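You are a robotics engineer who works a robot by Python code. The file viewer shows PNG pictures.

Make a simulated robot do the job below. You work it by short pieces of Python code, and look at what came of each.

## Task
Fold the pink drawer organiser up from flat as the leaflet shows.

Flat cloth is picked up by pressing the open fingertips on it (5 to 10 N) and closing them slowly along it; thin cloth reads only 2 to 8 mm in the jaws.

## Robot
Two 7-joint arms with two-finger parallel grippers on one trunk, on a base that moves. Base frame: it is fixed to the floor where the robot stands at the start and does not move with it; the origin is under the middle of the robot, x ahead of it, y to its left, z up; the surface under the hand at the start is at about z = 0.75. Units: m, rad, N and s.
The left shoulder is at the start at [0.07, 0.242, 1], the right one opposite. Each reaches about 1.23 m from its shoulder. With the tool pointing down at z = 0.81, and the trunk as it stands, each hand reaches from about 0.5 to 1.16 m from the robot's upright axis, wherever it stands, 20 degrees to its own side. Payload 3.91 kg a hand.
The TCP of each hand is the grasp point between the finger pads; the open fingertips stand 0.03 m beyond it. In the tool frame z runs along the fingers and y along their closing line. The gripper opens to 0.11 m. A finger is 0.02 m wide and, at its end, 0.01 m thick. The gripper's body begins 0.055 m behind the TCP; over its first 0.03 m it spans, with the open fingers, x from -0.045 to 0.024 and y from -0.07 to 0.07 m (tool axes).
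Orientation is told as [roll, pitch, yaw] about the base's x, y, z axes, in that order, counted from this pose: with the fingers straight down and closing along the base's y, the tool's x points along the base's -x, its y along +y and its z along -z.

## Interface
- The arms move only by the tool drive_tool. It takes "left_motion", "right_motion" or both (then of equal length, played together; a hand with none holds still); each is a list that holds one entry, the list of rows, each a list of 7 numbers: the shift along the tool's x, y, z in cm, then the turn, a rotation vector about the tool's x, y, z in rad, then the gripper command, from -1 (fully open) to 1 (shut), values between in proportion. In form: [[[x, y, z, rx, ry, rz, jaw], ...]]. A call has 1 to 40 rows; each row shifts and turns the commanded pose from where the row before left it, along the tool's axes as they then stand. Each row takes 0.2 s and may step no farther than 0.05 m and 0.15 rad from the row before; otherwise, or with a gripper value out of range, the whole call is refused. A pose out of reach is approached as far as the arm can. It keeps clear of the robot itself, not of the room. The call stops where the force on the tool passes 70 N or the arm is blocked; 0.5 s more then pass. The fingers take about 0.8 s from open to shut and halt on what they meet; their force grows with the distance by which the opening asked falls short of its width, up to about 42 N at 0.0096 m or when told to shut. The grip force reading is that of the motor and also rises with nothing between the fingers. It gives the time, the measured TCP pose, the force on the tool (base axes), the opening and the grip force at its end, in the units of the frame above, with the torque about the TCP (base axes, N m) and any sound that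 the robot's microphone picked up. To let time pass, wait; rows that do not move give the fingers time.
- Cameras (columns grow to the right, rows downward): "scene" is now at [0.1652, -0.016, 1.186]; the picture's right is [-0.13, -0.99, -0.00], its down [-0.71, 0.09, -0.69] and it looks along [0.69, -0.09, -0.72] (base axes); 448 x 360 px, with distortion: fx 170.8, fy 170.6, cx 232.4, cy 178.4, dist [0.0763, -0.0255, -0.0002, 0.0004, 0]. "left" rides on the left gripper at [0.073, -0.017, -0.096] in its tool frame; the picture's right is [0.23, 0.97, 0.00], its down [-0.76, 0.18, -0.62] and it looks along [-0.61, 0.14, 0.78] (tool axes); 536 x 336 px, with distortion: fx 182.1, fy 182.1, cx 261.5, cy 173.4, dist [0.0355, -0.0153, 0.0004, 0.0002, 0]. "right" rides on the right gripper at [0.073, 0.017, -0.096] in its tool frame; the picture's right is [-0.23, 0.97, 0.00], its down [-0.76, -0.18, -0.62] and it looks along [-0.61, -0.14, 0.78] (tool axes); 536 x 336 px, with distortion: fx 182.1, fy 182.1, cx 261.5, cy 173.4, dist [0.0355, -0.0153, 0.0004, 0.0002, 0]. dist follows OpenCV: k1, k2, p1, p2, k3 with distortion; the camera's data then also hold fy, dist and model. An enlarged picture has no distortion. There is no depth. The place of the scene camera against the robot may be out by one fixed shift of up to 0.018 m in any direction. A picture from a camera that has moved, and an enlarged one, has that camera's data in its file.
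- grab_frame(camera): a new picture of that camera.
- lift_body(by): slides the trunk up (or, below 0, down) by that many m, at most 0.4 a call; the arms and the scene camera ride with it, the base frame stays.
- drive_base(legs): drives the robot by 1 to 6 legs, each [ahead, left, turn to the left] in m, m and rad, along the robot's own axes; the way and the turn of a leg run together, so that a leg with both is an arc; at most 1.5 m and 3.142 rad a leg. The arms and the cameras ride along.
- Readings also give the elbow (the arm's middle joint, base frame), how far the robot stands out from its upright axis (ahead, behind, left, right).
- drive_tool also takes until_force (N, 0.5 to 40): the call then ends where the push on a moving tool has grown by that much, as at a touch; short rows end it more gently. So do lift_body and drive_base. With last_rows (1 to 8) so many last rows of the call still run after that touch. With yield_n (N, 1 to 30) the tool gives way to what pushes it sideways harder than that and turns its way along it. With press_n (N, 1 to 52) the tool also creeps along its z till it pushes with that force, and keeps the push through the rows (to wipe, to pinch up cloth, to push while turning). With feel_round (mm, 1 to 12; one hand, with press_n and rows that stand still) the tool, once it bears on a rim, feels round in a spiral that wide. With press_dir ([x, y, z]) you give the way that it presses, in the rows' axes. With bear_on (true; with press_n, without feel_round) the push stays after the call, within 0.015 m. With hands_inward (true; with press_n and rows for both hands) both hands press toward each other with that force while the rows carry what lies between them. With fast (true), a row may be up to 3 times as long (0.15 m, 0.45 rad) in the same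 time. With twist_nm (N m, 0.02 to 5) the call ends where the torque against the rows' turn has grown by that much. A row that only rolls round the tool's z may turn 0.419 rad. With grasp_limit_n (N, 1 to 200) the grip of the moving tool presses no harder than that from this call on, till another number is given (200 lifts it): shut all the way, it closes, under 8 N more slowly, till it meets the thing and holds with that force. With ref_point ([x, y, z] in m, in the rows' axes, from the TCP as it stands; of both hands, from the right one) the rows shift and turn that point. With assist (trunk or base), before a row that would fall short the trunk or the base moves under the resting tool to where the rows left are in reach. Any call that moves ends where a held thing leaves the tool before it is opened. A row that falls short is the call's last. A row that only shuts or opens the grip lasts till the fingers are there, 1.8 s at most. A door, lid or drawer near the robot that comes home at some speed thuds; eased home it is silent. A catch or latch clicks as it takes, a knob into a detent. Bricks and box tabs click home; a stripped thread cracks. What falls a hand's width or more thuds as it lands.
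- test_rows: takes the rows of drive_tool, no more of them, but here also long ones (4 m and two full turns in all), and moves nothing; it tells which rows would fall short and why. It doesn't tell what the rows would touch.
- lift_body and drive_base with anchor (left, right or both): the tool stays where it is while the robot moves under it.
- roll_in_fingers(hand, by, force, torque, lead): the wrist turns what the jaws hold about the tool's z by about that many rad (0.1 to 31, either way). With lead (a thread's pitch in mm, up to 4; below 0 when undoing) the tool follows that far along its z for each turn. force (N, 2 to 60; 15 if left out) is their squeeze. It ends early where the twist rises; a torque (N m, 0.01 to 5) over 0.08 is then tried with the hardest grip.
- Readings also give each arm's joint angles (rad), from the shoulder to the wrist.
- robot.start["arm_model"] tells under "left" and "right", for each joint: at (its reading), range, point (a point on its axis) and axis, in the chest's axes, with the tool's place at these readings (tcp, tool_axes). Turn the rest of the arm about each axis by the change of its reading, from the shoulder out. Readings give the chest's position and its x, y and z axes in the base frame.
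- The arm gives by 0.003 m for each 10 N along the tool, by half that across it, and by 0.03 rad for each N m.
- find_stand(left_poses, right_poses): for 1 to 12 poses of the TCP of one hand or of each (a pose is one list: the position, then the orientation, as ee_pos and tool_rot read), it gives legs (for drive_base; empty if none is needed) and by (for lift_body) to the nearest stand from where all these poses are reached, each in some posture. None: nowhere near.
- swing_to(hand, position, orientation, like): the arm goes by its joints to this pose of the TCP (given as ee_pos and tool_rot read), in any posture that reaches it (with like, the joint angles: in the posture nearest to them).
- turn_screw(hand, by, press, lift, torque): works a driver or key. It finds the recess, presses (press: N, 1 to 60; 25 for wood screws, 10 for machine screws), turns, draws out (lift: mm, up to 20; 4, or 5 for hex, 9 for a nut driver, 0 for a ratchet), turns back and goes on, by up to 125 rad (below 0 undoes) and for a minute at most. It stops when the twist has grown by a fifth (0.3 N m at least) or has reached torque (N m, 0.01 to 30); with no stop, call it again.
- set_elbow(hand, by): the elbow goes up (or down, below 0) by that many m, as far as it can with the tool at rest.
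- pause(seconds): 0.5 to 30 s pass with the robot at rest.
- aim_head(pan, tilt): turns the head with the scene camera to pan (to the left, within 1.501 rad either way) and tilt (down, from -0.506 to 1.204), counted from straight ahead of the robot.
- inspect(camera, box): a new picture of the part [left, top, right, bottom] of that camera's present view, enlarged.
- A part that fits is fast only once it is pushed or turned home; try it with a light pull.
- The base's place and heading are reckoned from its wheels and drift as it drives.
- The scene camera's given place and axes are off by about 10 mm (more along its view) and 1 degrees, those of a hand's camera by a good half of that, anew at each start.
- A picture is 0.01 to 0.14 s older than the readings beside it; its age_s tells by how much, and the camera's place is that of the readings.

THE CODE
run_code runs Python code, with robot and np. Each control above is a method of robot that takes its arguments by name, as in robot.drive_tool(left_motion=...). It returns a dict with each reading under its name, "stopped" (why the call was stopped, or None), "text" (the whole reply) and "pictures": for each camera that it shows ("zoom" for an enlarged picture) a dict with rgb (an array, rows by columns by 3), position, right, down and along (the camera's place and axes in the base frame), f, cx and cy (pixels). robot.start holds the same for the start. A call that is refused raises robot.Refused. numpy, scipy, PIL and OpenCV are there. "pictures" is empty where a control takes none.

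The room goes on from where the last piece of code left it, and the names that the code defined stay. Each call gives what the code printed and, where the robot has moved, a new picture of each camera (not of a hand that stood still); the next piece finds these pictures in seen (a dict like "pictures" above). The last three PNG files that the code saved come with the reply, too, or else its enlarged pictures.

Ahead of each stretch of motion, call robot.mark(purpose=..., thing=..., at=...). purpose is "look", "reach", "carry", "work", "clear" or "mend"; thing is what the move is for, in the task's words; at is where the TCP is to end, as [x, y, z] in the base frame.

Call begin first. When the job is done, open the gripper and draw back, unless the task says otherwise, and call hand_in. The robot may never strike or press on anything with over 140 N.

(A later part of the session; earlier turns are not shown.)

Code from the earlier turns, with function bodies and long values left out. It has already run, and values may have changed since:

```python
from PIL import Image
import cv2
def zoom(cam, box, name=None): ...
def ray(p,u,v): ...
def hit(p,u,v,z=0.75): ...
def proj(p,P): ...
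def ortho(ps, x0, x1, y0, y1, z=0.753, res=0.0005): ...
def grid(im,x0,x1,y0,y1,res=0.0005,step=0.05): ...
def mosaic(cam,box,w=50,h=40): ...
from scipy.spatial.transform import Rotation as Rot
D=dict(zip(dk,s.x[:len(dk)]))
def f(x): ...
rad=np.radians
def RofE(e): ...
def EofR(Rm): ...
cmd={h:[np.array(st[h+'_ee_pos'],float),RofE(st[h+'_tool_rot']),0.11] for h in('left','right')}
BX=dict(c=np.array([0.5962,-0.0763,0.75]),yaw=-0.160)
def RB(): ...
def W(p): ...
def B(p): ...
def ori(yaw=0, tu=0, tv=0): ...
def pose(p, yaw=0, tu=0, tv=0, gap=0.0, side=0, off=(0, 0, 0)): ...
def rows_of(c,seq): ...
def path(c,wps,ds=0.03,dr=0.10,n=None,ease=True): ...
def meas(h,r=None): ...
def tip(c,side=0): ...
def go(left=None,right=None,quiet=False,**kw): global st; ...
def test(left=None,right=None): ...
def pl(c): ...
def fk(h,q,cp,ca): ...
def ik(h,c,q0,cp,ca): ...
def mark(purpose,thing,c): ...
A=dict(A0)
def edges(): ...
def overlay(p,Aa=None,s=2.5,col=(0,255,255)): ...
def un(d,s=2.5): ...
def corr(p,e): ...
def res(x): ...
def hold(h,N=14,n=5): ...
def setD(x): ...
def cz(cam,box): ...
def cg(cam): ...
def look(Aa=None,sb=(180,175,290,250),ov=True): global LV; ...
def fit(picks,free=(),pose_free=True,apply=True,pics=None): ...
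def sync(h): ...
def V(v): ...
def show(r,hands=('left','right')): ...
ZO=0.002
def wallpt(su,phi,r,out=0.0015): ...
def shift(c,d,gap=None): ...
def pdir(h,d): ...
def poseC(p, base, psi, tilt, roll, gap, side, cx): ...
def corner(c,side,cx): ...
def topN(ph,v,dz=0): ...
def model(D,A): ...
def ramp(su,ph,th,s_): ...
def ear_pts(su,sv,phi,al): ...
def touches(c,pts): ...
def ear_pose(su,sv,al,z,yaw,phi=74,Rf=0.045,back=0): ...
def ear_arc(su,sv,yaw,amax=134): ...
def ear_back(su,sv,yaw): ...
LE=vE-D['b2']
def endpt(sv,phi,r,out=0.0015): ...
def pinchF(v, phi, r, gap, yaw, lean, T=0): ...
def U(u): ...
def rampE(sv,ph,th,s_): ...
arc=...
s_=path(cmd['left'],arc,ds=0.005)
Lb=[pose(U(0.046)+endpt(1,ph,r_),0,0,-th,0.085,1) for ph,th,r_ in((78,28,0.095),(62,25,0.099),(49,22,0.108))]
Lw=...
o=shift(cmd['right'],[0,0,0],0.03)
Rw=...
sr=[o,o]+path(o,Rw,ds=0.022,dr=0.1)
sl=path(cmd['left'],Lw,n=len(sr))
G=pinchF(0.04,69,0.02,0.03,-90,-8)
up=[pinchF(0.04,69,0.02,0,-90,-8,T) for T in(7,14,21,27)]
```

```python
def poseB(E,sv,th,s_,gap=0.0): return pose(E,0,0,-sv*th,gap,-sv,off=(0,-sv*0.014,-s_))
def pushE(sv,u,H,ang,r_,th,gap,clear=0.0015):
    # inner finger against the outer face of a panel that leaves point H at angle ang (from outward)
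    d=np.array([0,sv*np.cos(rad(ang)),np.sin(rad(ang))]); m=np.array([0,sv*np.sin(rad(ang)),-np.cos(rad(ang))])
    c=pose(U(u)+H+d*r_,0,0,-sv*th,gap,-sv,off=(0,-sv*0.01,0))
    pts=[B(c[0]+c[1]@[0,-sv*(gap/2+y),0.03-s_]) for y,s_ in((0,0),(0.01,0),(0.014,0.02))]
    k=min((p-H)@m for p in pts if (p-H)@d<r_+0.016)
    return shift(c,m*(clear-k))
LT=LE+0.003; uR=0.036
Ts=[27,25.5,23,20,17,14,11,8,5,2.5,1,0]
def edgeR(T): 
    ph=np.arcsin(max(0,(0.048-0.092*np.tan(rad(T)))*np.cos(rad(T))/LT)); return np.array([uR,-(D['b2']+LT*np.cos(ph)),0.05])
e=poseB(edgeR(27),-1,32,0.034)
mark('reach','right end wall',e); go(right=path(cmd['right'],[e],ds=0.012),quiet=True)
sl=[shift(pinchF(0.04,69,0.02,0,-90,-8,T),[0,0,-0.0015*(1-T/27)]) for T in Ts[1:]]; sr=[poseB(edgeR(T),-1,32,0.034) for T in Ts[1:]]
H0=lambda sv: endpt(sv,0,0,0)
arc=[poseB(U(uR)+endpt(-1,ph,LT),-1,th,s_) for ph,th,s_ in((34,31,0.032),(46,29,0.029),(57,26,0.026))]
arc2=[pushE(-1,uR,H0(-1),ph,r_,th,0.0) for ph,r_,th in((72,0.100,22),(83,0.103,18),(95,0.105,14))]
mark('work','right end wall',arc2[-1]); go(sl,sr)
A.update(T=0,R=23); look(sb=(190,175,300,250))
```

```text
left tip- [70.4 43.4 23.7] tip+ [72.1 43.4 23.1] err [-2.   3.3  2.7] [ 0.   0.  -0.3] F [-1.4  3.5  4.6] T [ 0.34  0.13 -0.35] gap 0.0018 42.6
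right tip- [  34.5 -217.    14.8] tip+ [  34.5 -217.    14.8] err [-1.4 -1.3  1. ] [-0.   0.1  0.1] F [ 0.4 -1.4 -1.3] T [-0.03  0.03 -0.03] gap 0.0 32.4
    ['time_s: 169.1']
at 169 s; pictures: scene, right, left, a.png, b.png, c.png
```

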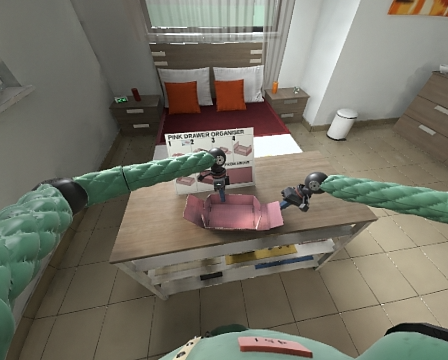

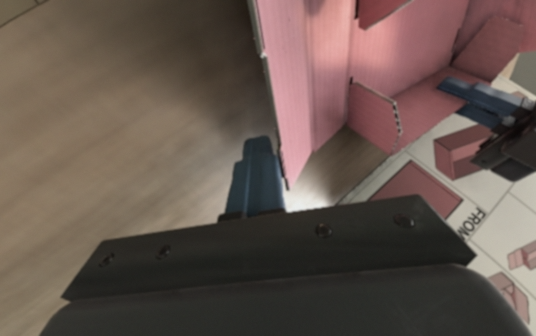

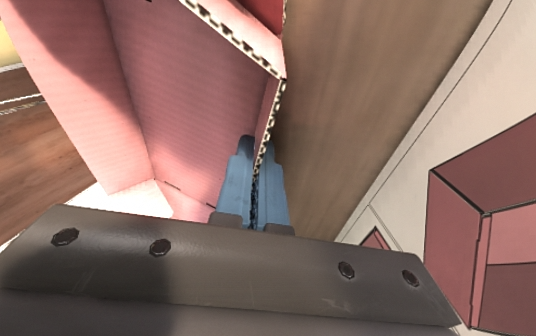

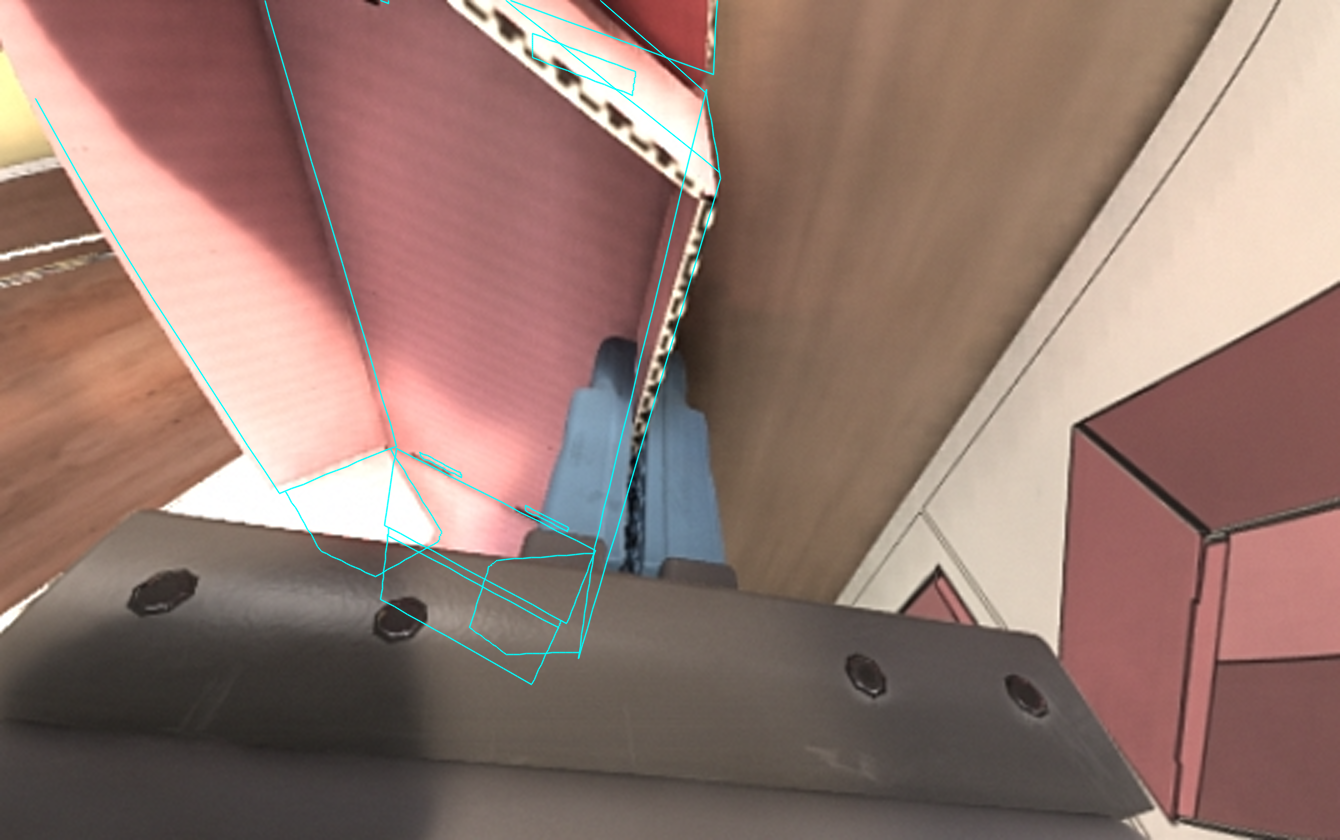

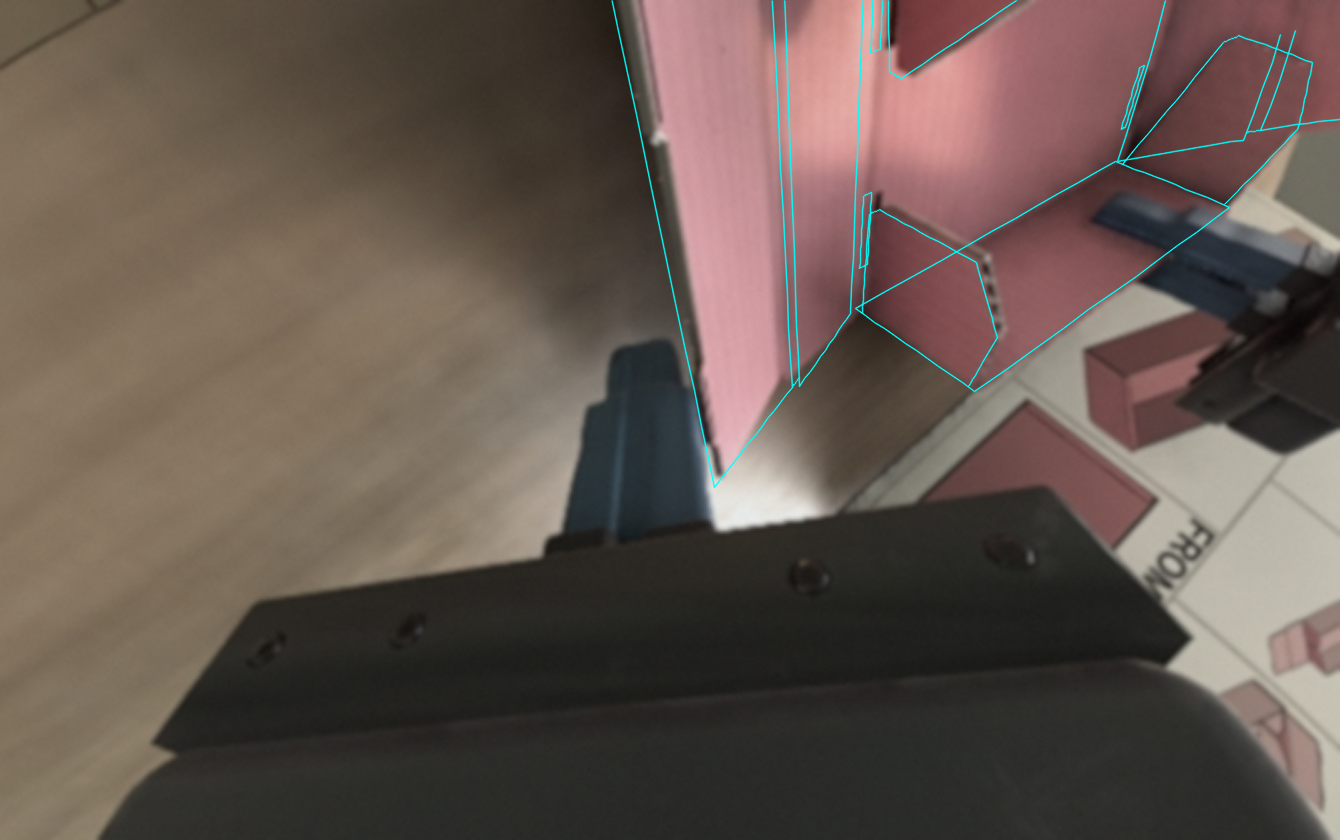

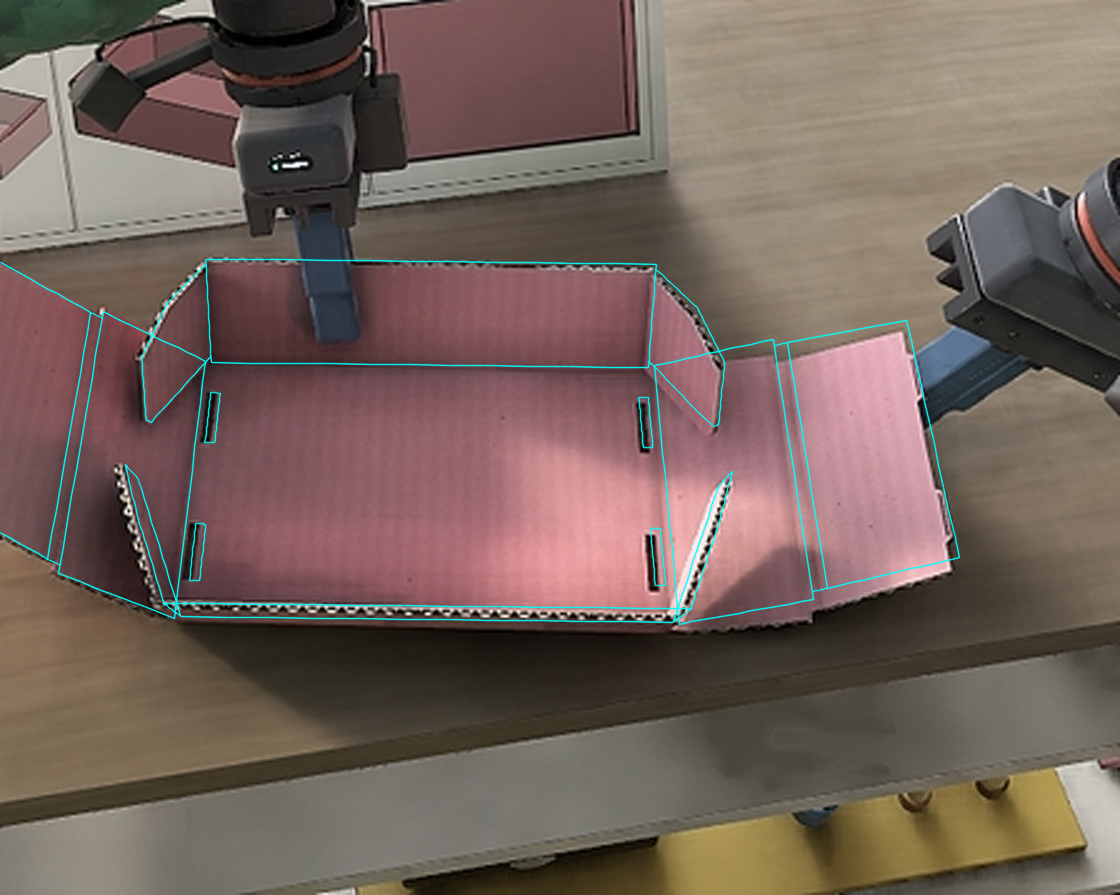

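```python
BX['c']=W([-0.0012,0.002,0])
arc=[poseB(U(uR)+endpt(-1,ph,LT),-1,th,s_) for ph,th,s_ in((33,36,0.034),(44,36,0.032),(54,33,0.030))]
arc2=[pushE(-1,uR,H0(-1),ph,r_,th,0.0) for ph,r_,th in((70,0.097,27),(83,0.100,21),(95,0.103,15))]
mark('work','right end wall',arc2[-1])
go(right=path(cmd['right'],arc,ds=0.010))
s_=path(cmd['right'],arc2,ds=0.005); go(right=s_+[s_[-1]]*2,until_force=6)
A.update(R=86,R1=10,R2=10,NR=86,FR=86); look(sb=(190,175,300,250))
```

```text
left tip- [72.1 41.5 23.8] tip+ [73.8 41.5 23.2] err [-1.5  3.5  2.8] [-0.   0.  -0.1] F [1.2 2.5 3.8] T [-0.69  0.07  0.08] gap 0.0018 41.8
right tip- [  34.6 -179.    69.7] tip+ [  34.6 -179.    69.7] err [-1.4 -1.6  0.1] [-0.   0.1  0. ] F [-0.1 -2.6  1.8] T [ 0.   -0.01 -0.01] gap 0.0 32.7
    ['time_s: 171.1']
left tip- [71.9 41.2 23.7] tip+ [73.6 41.2 23.1] err [-1.7  3.2  2.7] [-0.   0.  -0.1] Fm [0.3 1.7 4. ] T [-0.6   0.07  0.04] gap 0.0018 42.1
right tip- [  33.8 -110.8  104. ] tip+ [  33.8 -110.8  104. ] err [-2.2 -0.5  0.3] [0.3 0.1 0.1] Fm [-0.1 -1.1 -0.7] T [-0.01  0.01 -0.04] gap 0.0 32.4
    ['time_s: 175.6']
at 176 s; pictures: scene, right, a.png, b.png, c.png
```

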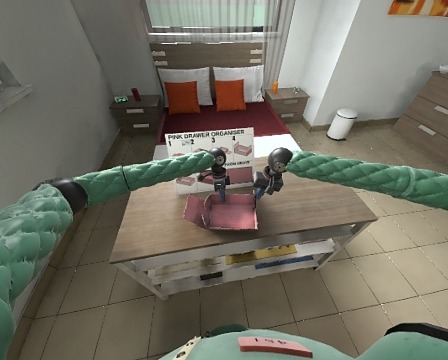

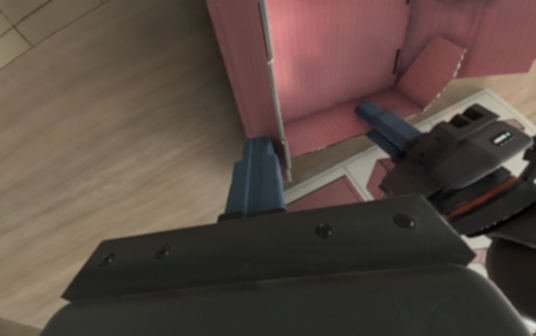

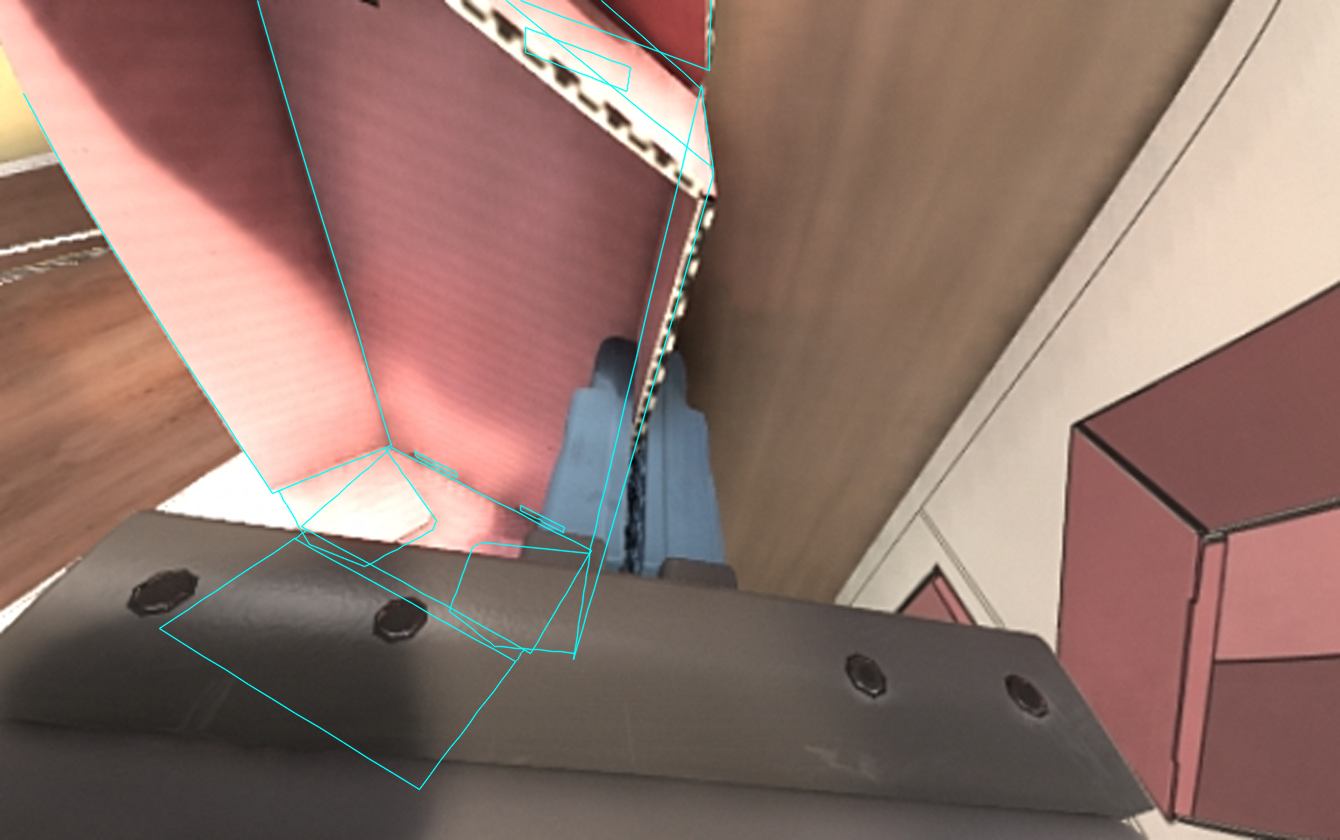

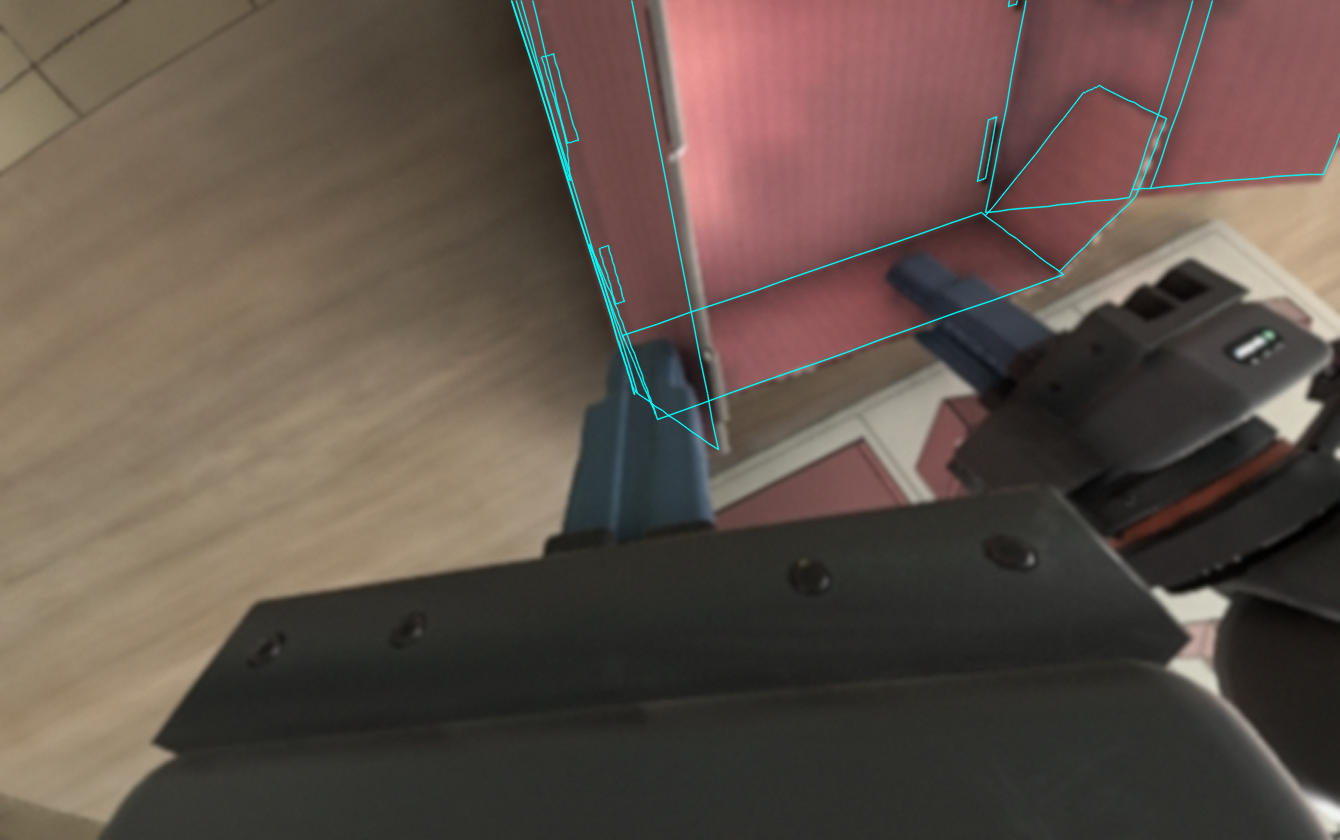

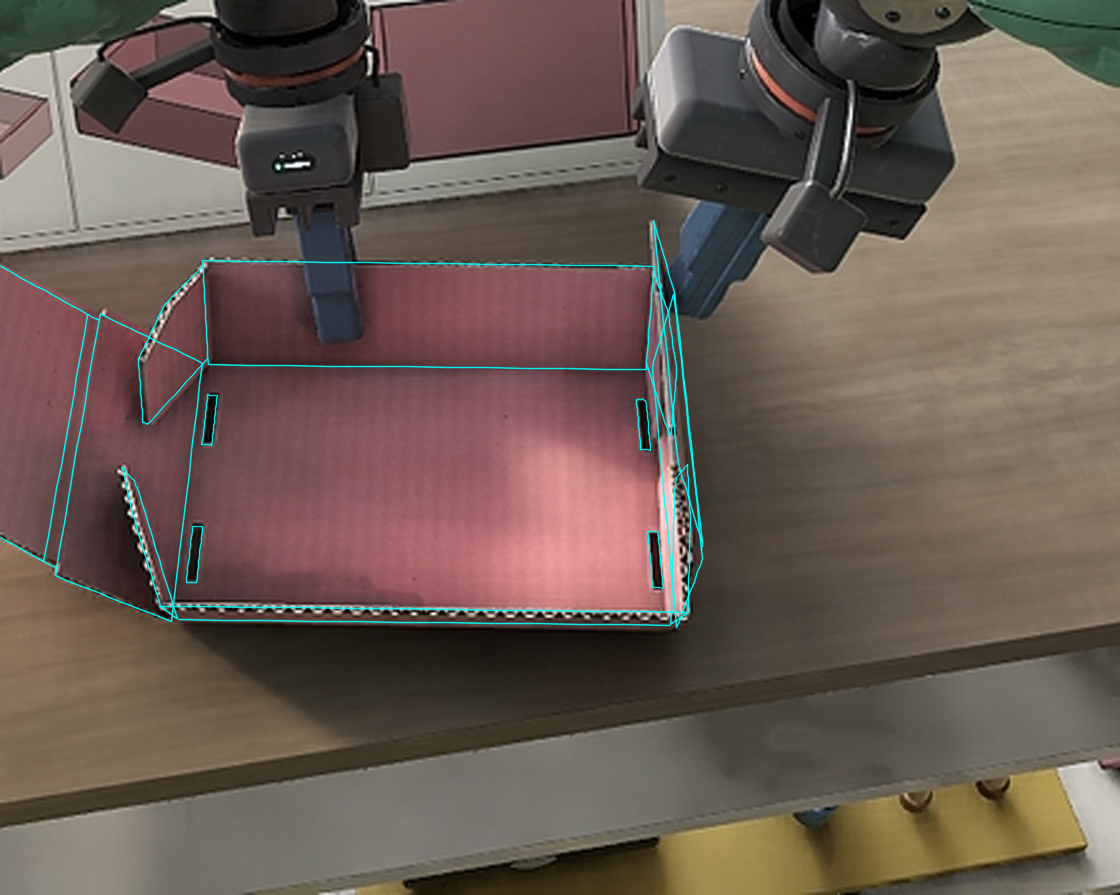

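```python
def rot_about(h,p,axis,deg):
    m=meas(h); Rm=Rot.from_rotvec(RB()@np.array(axis,float)*rad(deg)).as_matrix(); o=W(p)
    return [cmd[h][0]+(o+Rm@(m[0]-o)-m[0]),Rm@cmd[h][1],cmd[h][2]]
def H2(sv,ang):
    t=rad(90+(ang-90)/2); return endpt(sv,90,D['h3'],0)+D['w']*np.array([0,sv*np.cos(t),np.sin(t)])
Lw=[rot_about('left',[D['a'],0,ZO+0.0015],[0,-1,0],d_) for d_ in(6,12,19)]
mark('work','far long wall',Lw[-1]); s_=path(cmd['left'],Lw,ds=0.005,dr=0.055); go(left=s_+[s_[-1]]*2)
A['F']=88
arc=[pushE(-1,u_,H2(-1,an),an,r_,th,g_) for an,r_,th,g_,u_ in((115,0.040,14,0.008,0.032),(130,0.043,12,0.022,0.028),(145,0.046,9,0.037,0.024),(158,0.048,6,0.05,0.02),(168,0.049,4,0.056,0.018))]
mark('work','right inner wall',arc[-1])
s_=path(cmd['right'],arc,ds=0.004); go(right=s_+[s_[-1]]*2,until_force=10)
A.update(R=90,R1=39,R2=39,NR=90,FR=90); look(sb=(190,175,300,250))
```

```text
left tip- [65.1 39.1 24.2] tip+ [66.9 39.1 24.1] err [-1.6  1.2  2.4] [-0.1  0.   0. ] Fm [0.4 1.  4.2] T [-0.28  0.07 -0.1 ] gap 0.0018 42.4
right tip- [  33.  -111.4  104. ] tip+ [  33.  -111.4  104. ] err [-2.9 -1.2  0.3] [0.1 0.1 0.1] Fm [-0.1 -1.5  1.2] T [-0.02 -0.04  0.01] gap 0.0 32.4
    ['time_s: 177.6']
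left tip- [64.6 39.3 24.1] tip+ [66.6 39.3 24. ] err [-1.9  1.2  2.3] [ 0.2  0.2 -0.3] Fm [-2.7  0.9  4.3] T [-0.02  0.2  -0.32] gap 0.002 41.9
right tip- [  16.6 -122.8   75.9] tip+ [ 16.6 -67.3  80.1] err [-1.6 -0.8  2. ] [ 0.2 -0.4  0. ] Fm [ 3.5 -1.3  3.6] T [ 0.11 -0.1  -0.12] gap 0.0556 0.1
    ['time_s: 180.6']
at 181 s; pictures: scene, right, left, a.png, b.png, c.png
```

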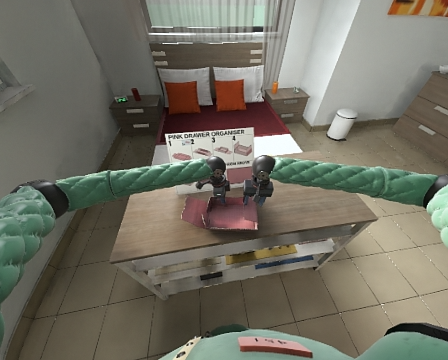

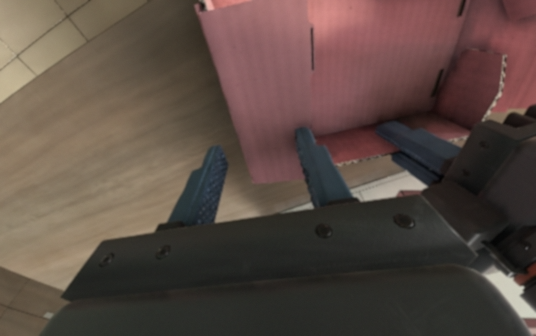

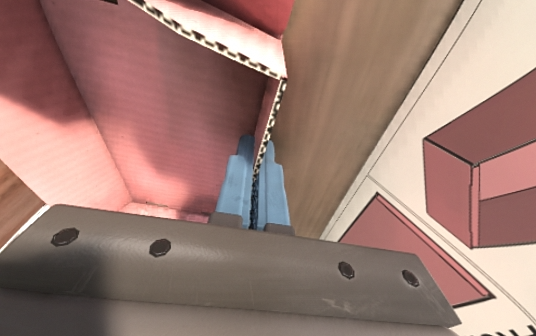

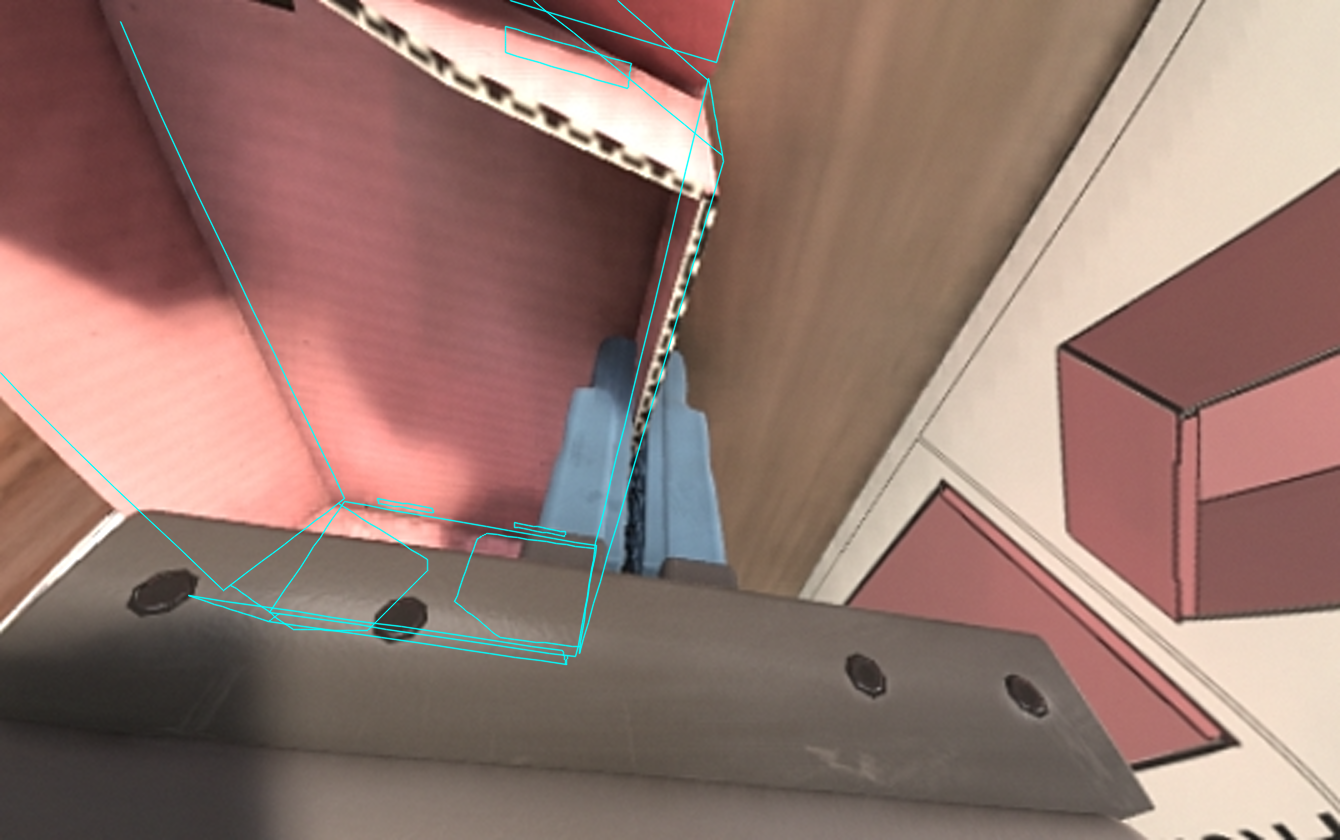

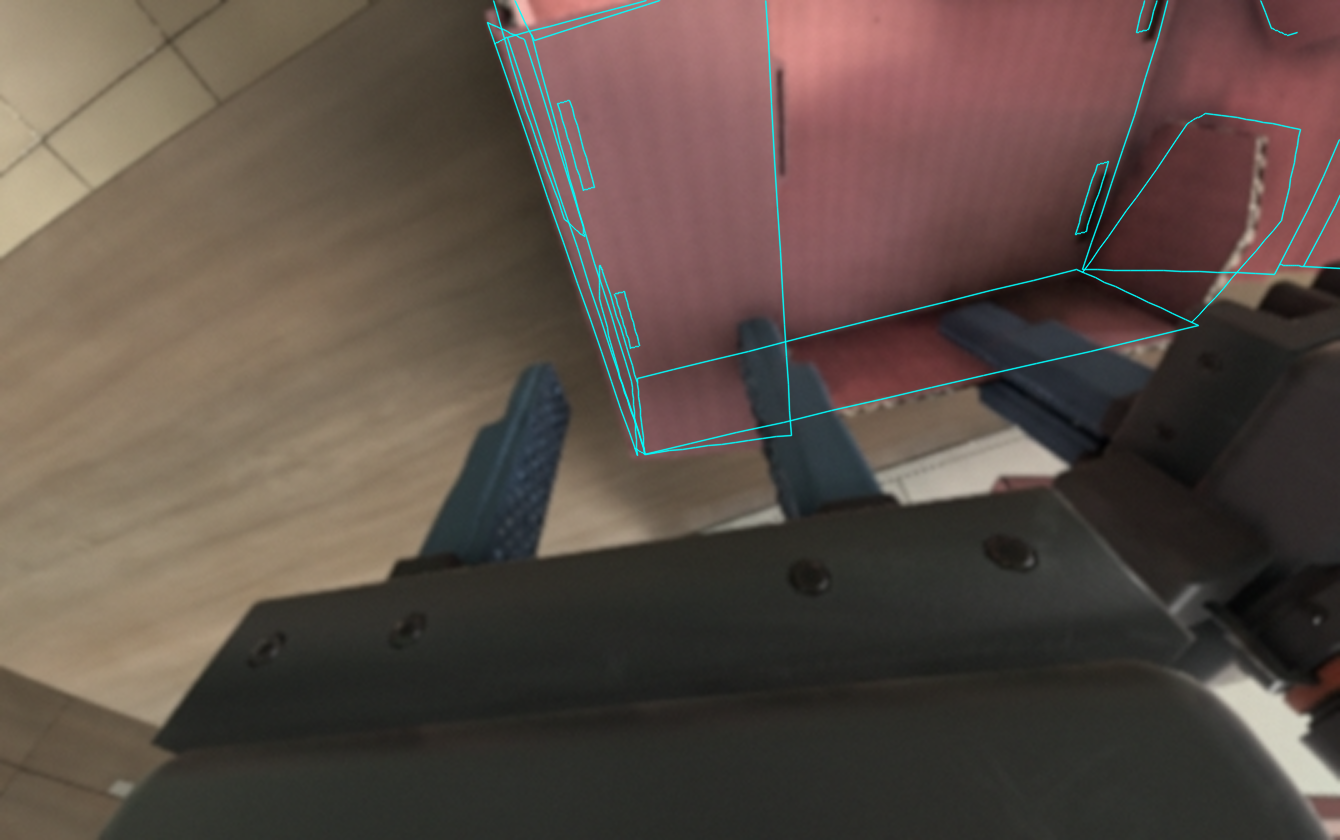

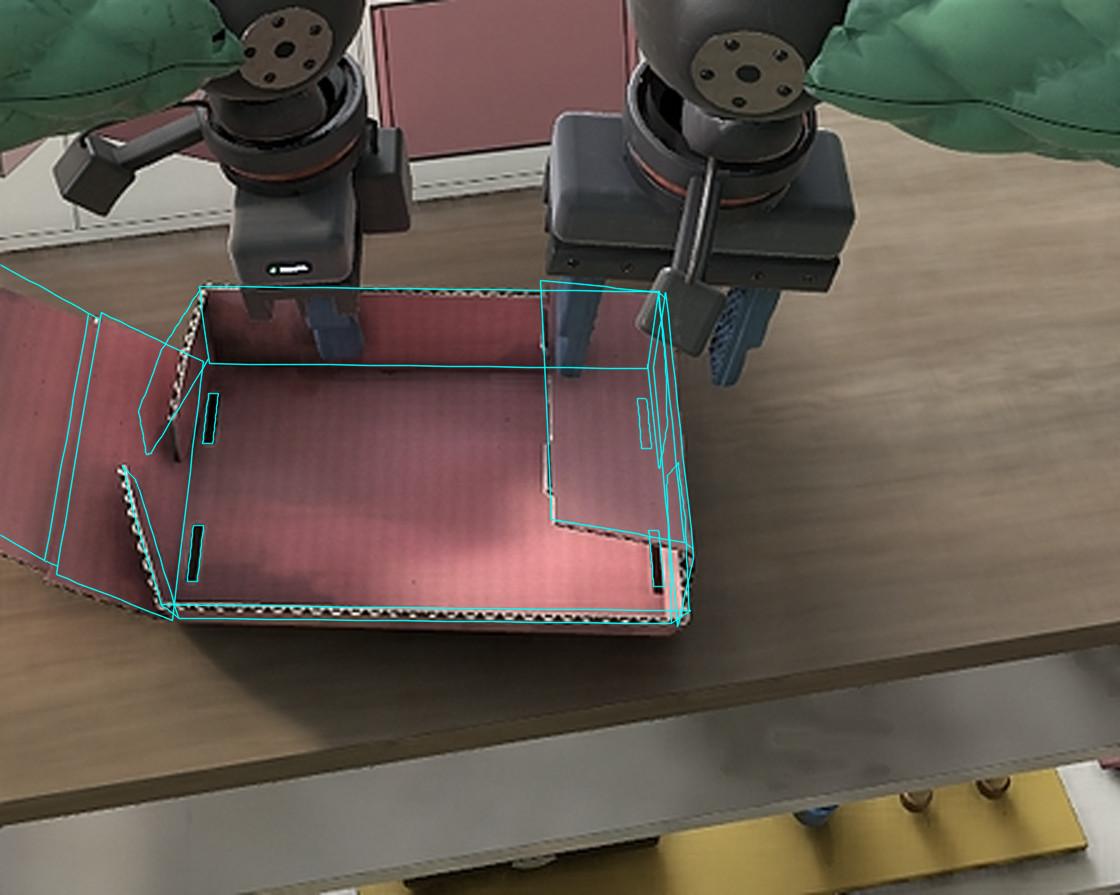

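```python
def straddle(sv,u,ang,r_,oc=0.001):
    # inner pad's tip edge on the inner wall (angle ang > 180), outer pad oc off the outer wall
    H=H2(sv,ang); d=np.array([0,sv*np.cos(rad(ang)),np.sin(rad(ang))]); m=np.array([0,sv*np.sin(rad(ang)),-np.cos(rad(ang))])
    p=U(u)+H+d*r_+m*0.0015; g_=D['b2']+0.0015+oc-sv*p[1]
    return pose(p,0,0,0,g_,-sv)
arc=[straddle(-1,0.0195,an,r_,oc) for an,r_,oc in((181,0.039,0.010),(193,0.039,0.005),(206,0.039,0.002))]
print([(np.round(tip(c,1)*1000,1),round(c[2],4)) for c in arc])
mark('work','right inner wall',arc[-1])
s_=path(cmd['right'],arc,ds=0.004); go(right=s_+[s_[-1]]*2,until_force=12)
A.update(R1=58,R2=58,FL=82,L=35); look(sb=(190,175,300,250))
p=cz('scene',[228,195,268,235]); Image.fromarray(cv2.resize(p['rgb'],None,fx=2.5,fy=2.5,interpolation=cv2.INTER_CUBIC)).save('a.png')
```

```text
[(array([ 19.5, -64.5,  67.3]), np.float64(0.0551)), (array([ 19.5, -64.8,  58.7]), np.float64(0.0499)), (array([ 19.5, -67. ,  49.6]), np.float64(0.0447))]
left tip- [65.  39.8 24.1] tip+ [66.8 39.8 24. ] err [-1.5  1.7  2.3] [ 0.2  0.3 -0.4] F [-0.  -2.   0.9] T [-0.08  0.12 -0.05] gap 0.0018 41.9
right tip- [  17.6 -117.7   71.6] tip+ [ 17.4 -67.4  72.1] err [0. 0. 0.] [0. 0. 0.] F [0.3 0.7 2.9] T [ 0.13 -0.    0.02] gap 0.0503 0.2
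    ['time_s: 182.1', "stopped in row 5 (right hand): the force on the tool changed by as much as was asked; the commanded pose now lies on the row's line, as far along as the tool got"]
at 182 s; pictures: scene, right, b.png, c.png, a.png
```

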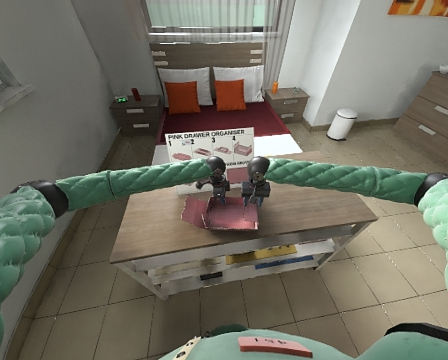

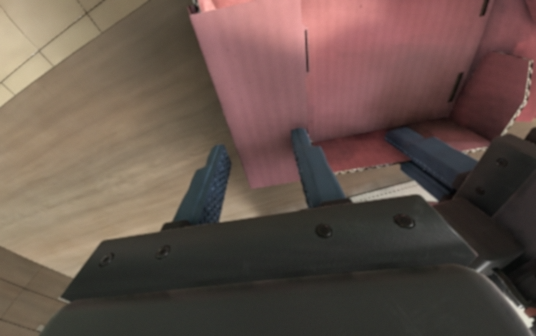

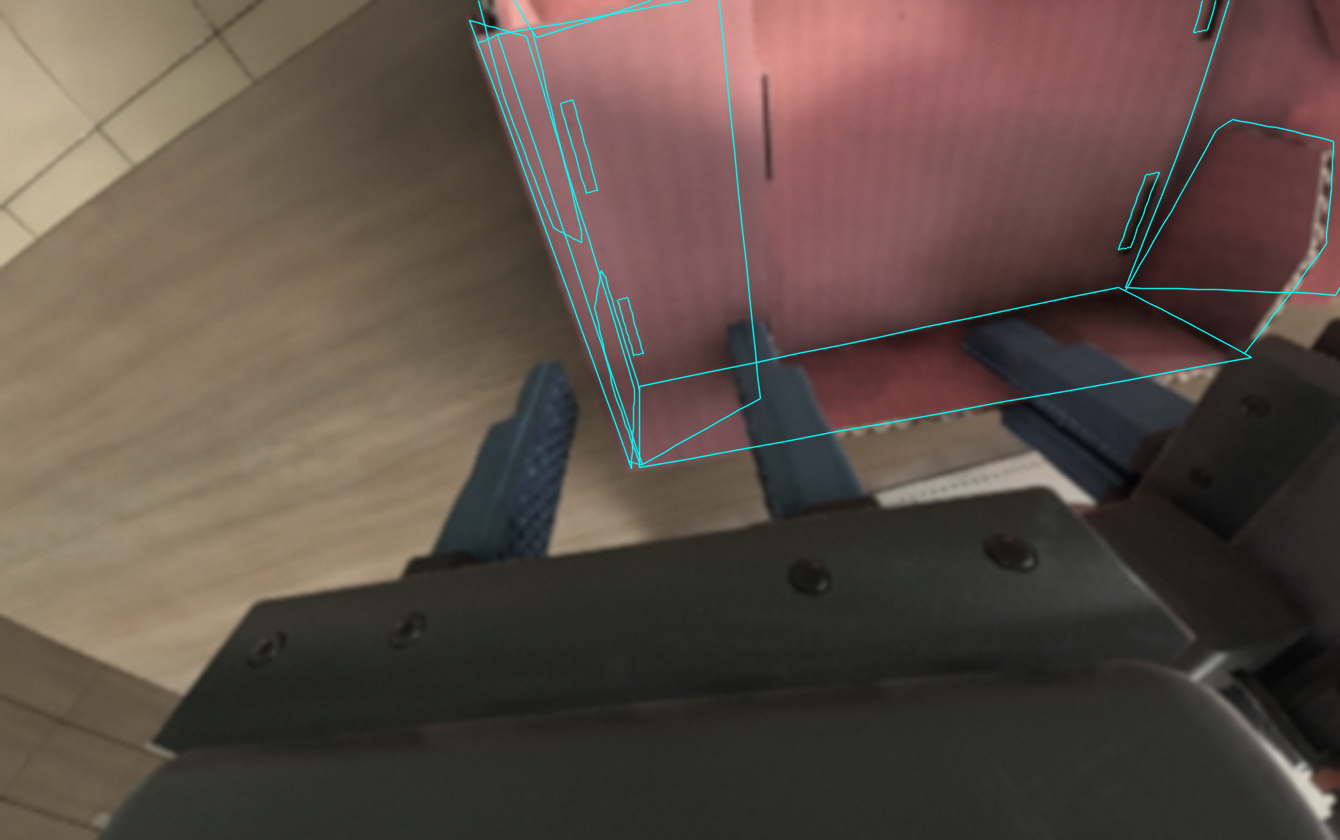

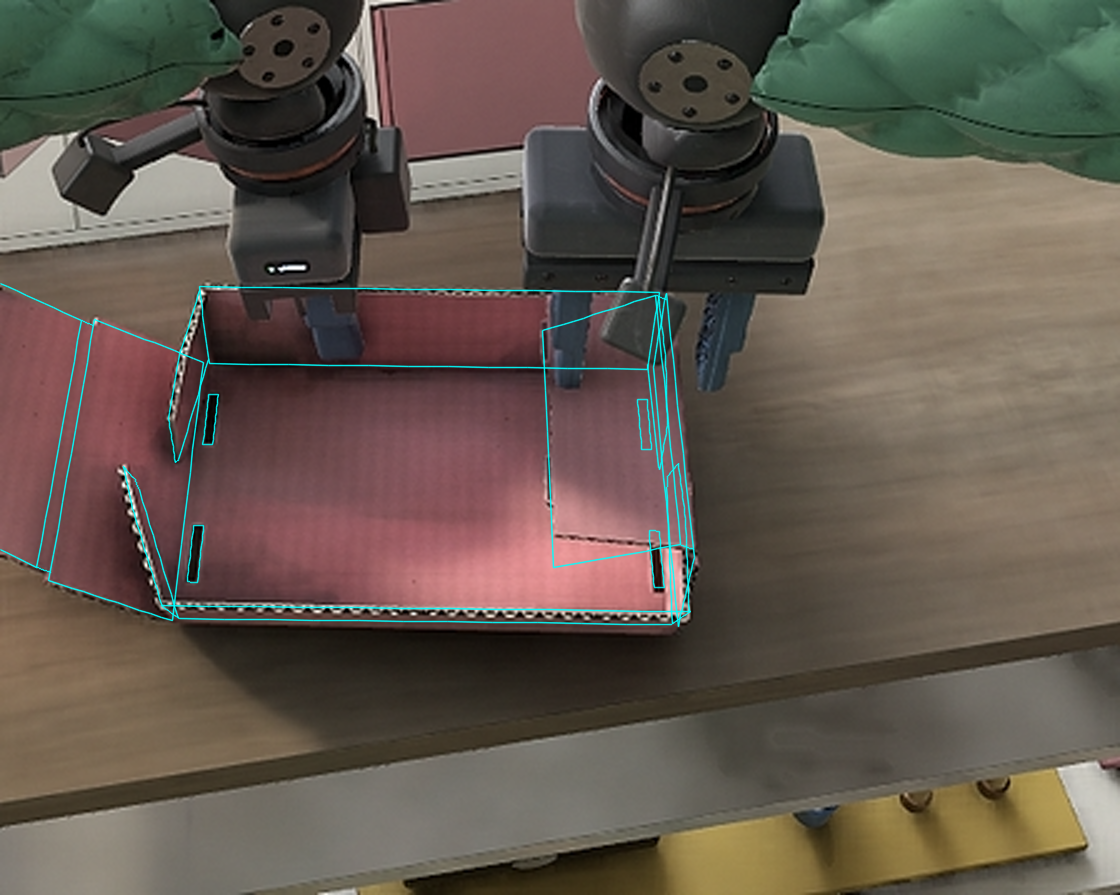

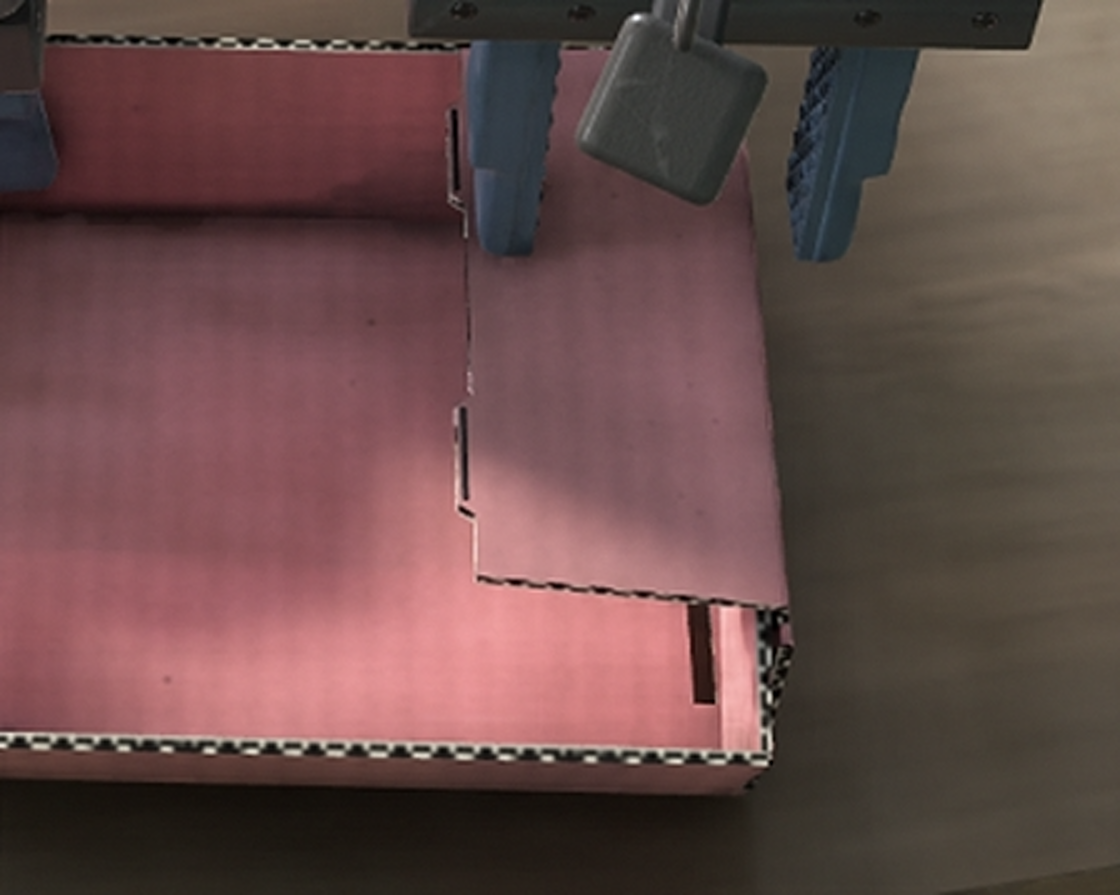

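```python
A.update(R1=20,R2=66)
cmd['right'][2]=0.051
Lw=[pose([0.066,0.04,0.035],-90,0,-8,0.045),pose([0.06,0.048,0.08],-90,0,-6,0.08),pose([0.025,0.09,0.088],-90,0,-2,0.11),pose([0.0,0.116,0.08],-90,0,0,0.11)]
o=shift(cmd['left'],[0,0,0],0.015)
sl=[o,shift(o,[0,0,0.001],0.03)]; sl+=path(sl[-1],Lw,ds=0.015)
if 'every row' in test(left=sl)['text']:
    mark('reach','left ears',Lw[-1]); go(left=sl); sync('left')
A.update(F=70,FL=69); look()
```

```text
every row is in reach
left tip- [-56.4 119.1  82.5] tip+ [ 53.5 118.8  82.2] err [-1.3  2.9  2.3] [ 0.1  0.2 -0.2] F [ 0.5  1.2 -0.4] T [-0.02 -0.    0.01] gap 0.1099 0.1
right tip- [  16.8 -118.4   70.1] tip+ [ 16.7 -68.2  70.5] err [-0.7 -0.6 -1.5] [-0.2  0.1 -0. ] F [0.8 0.3 1.8] T [0.08 0.02 0.  ] gap 0.0502 0.3
    ['time_s: 186.2']
at 186 s; pictures: scene, left, a.png, b.png, c.png
```

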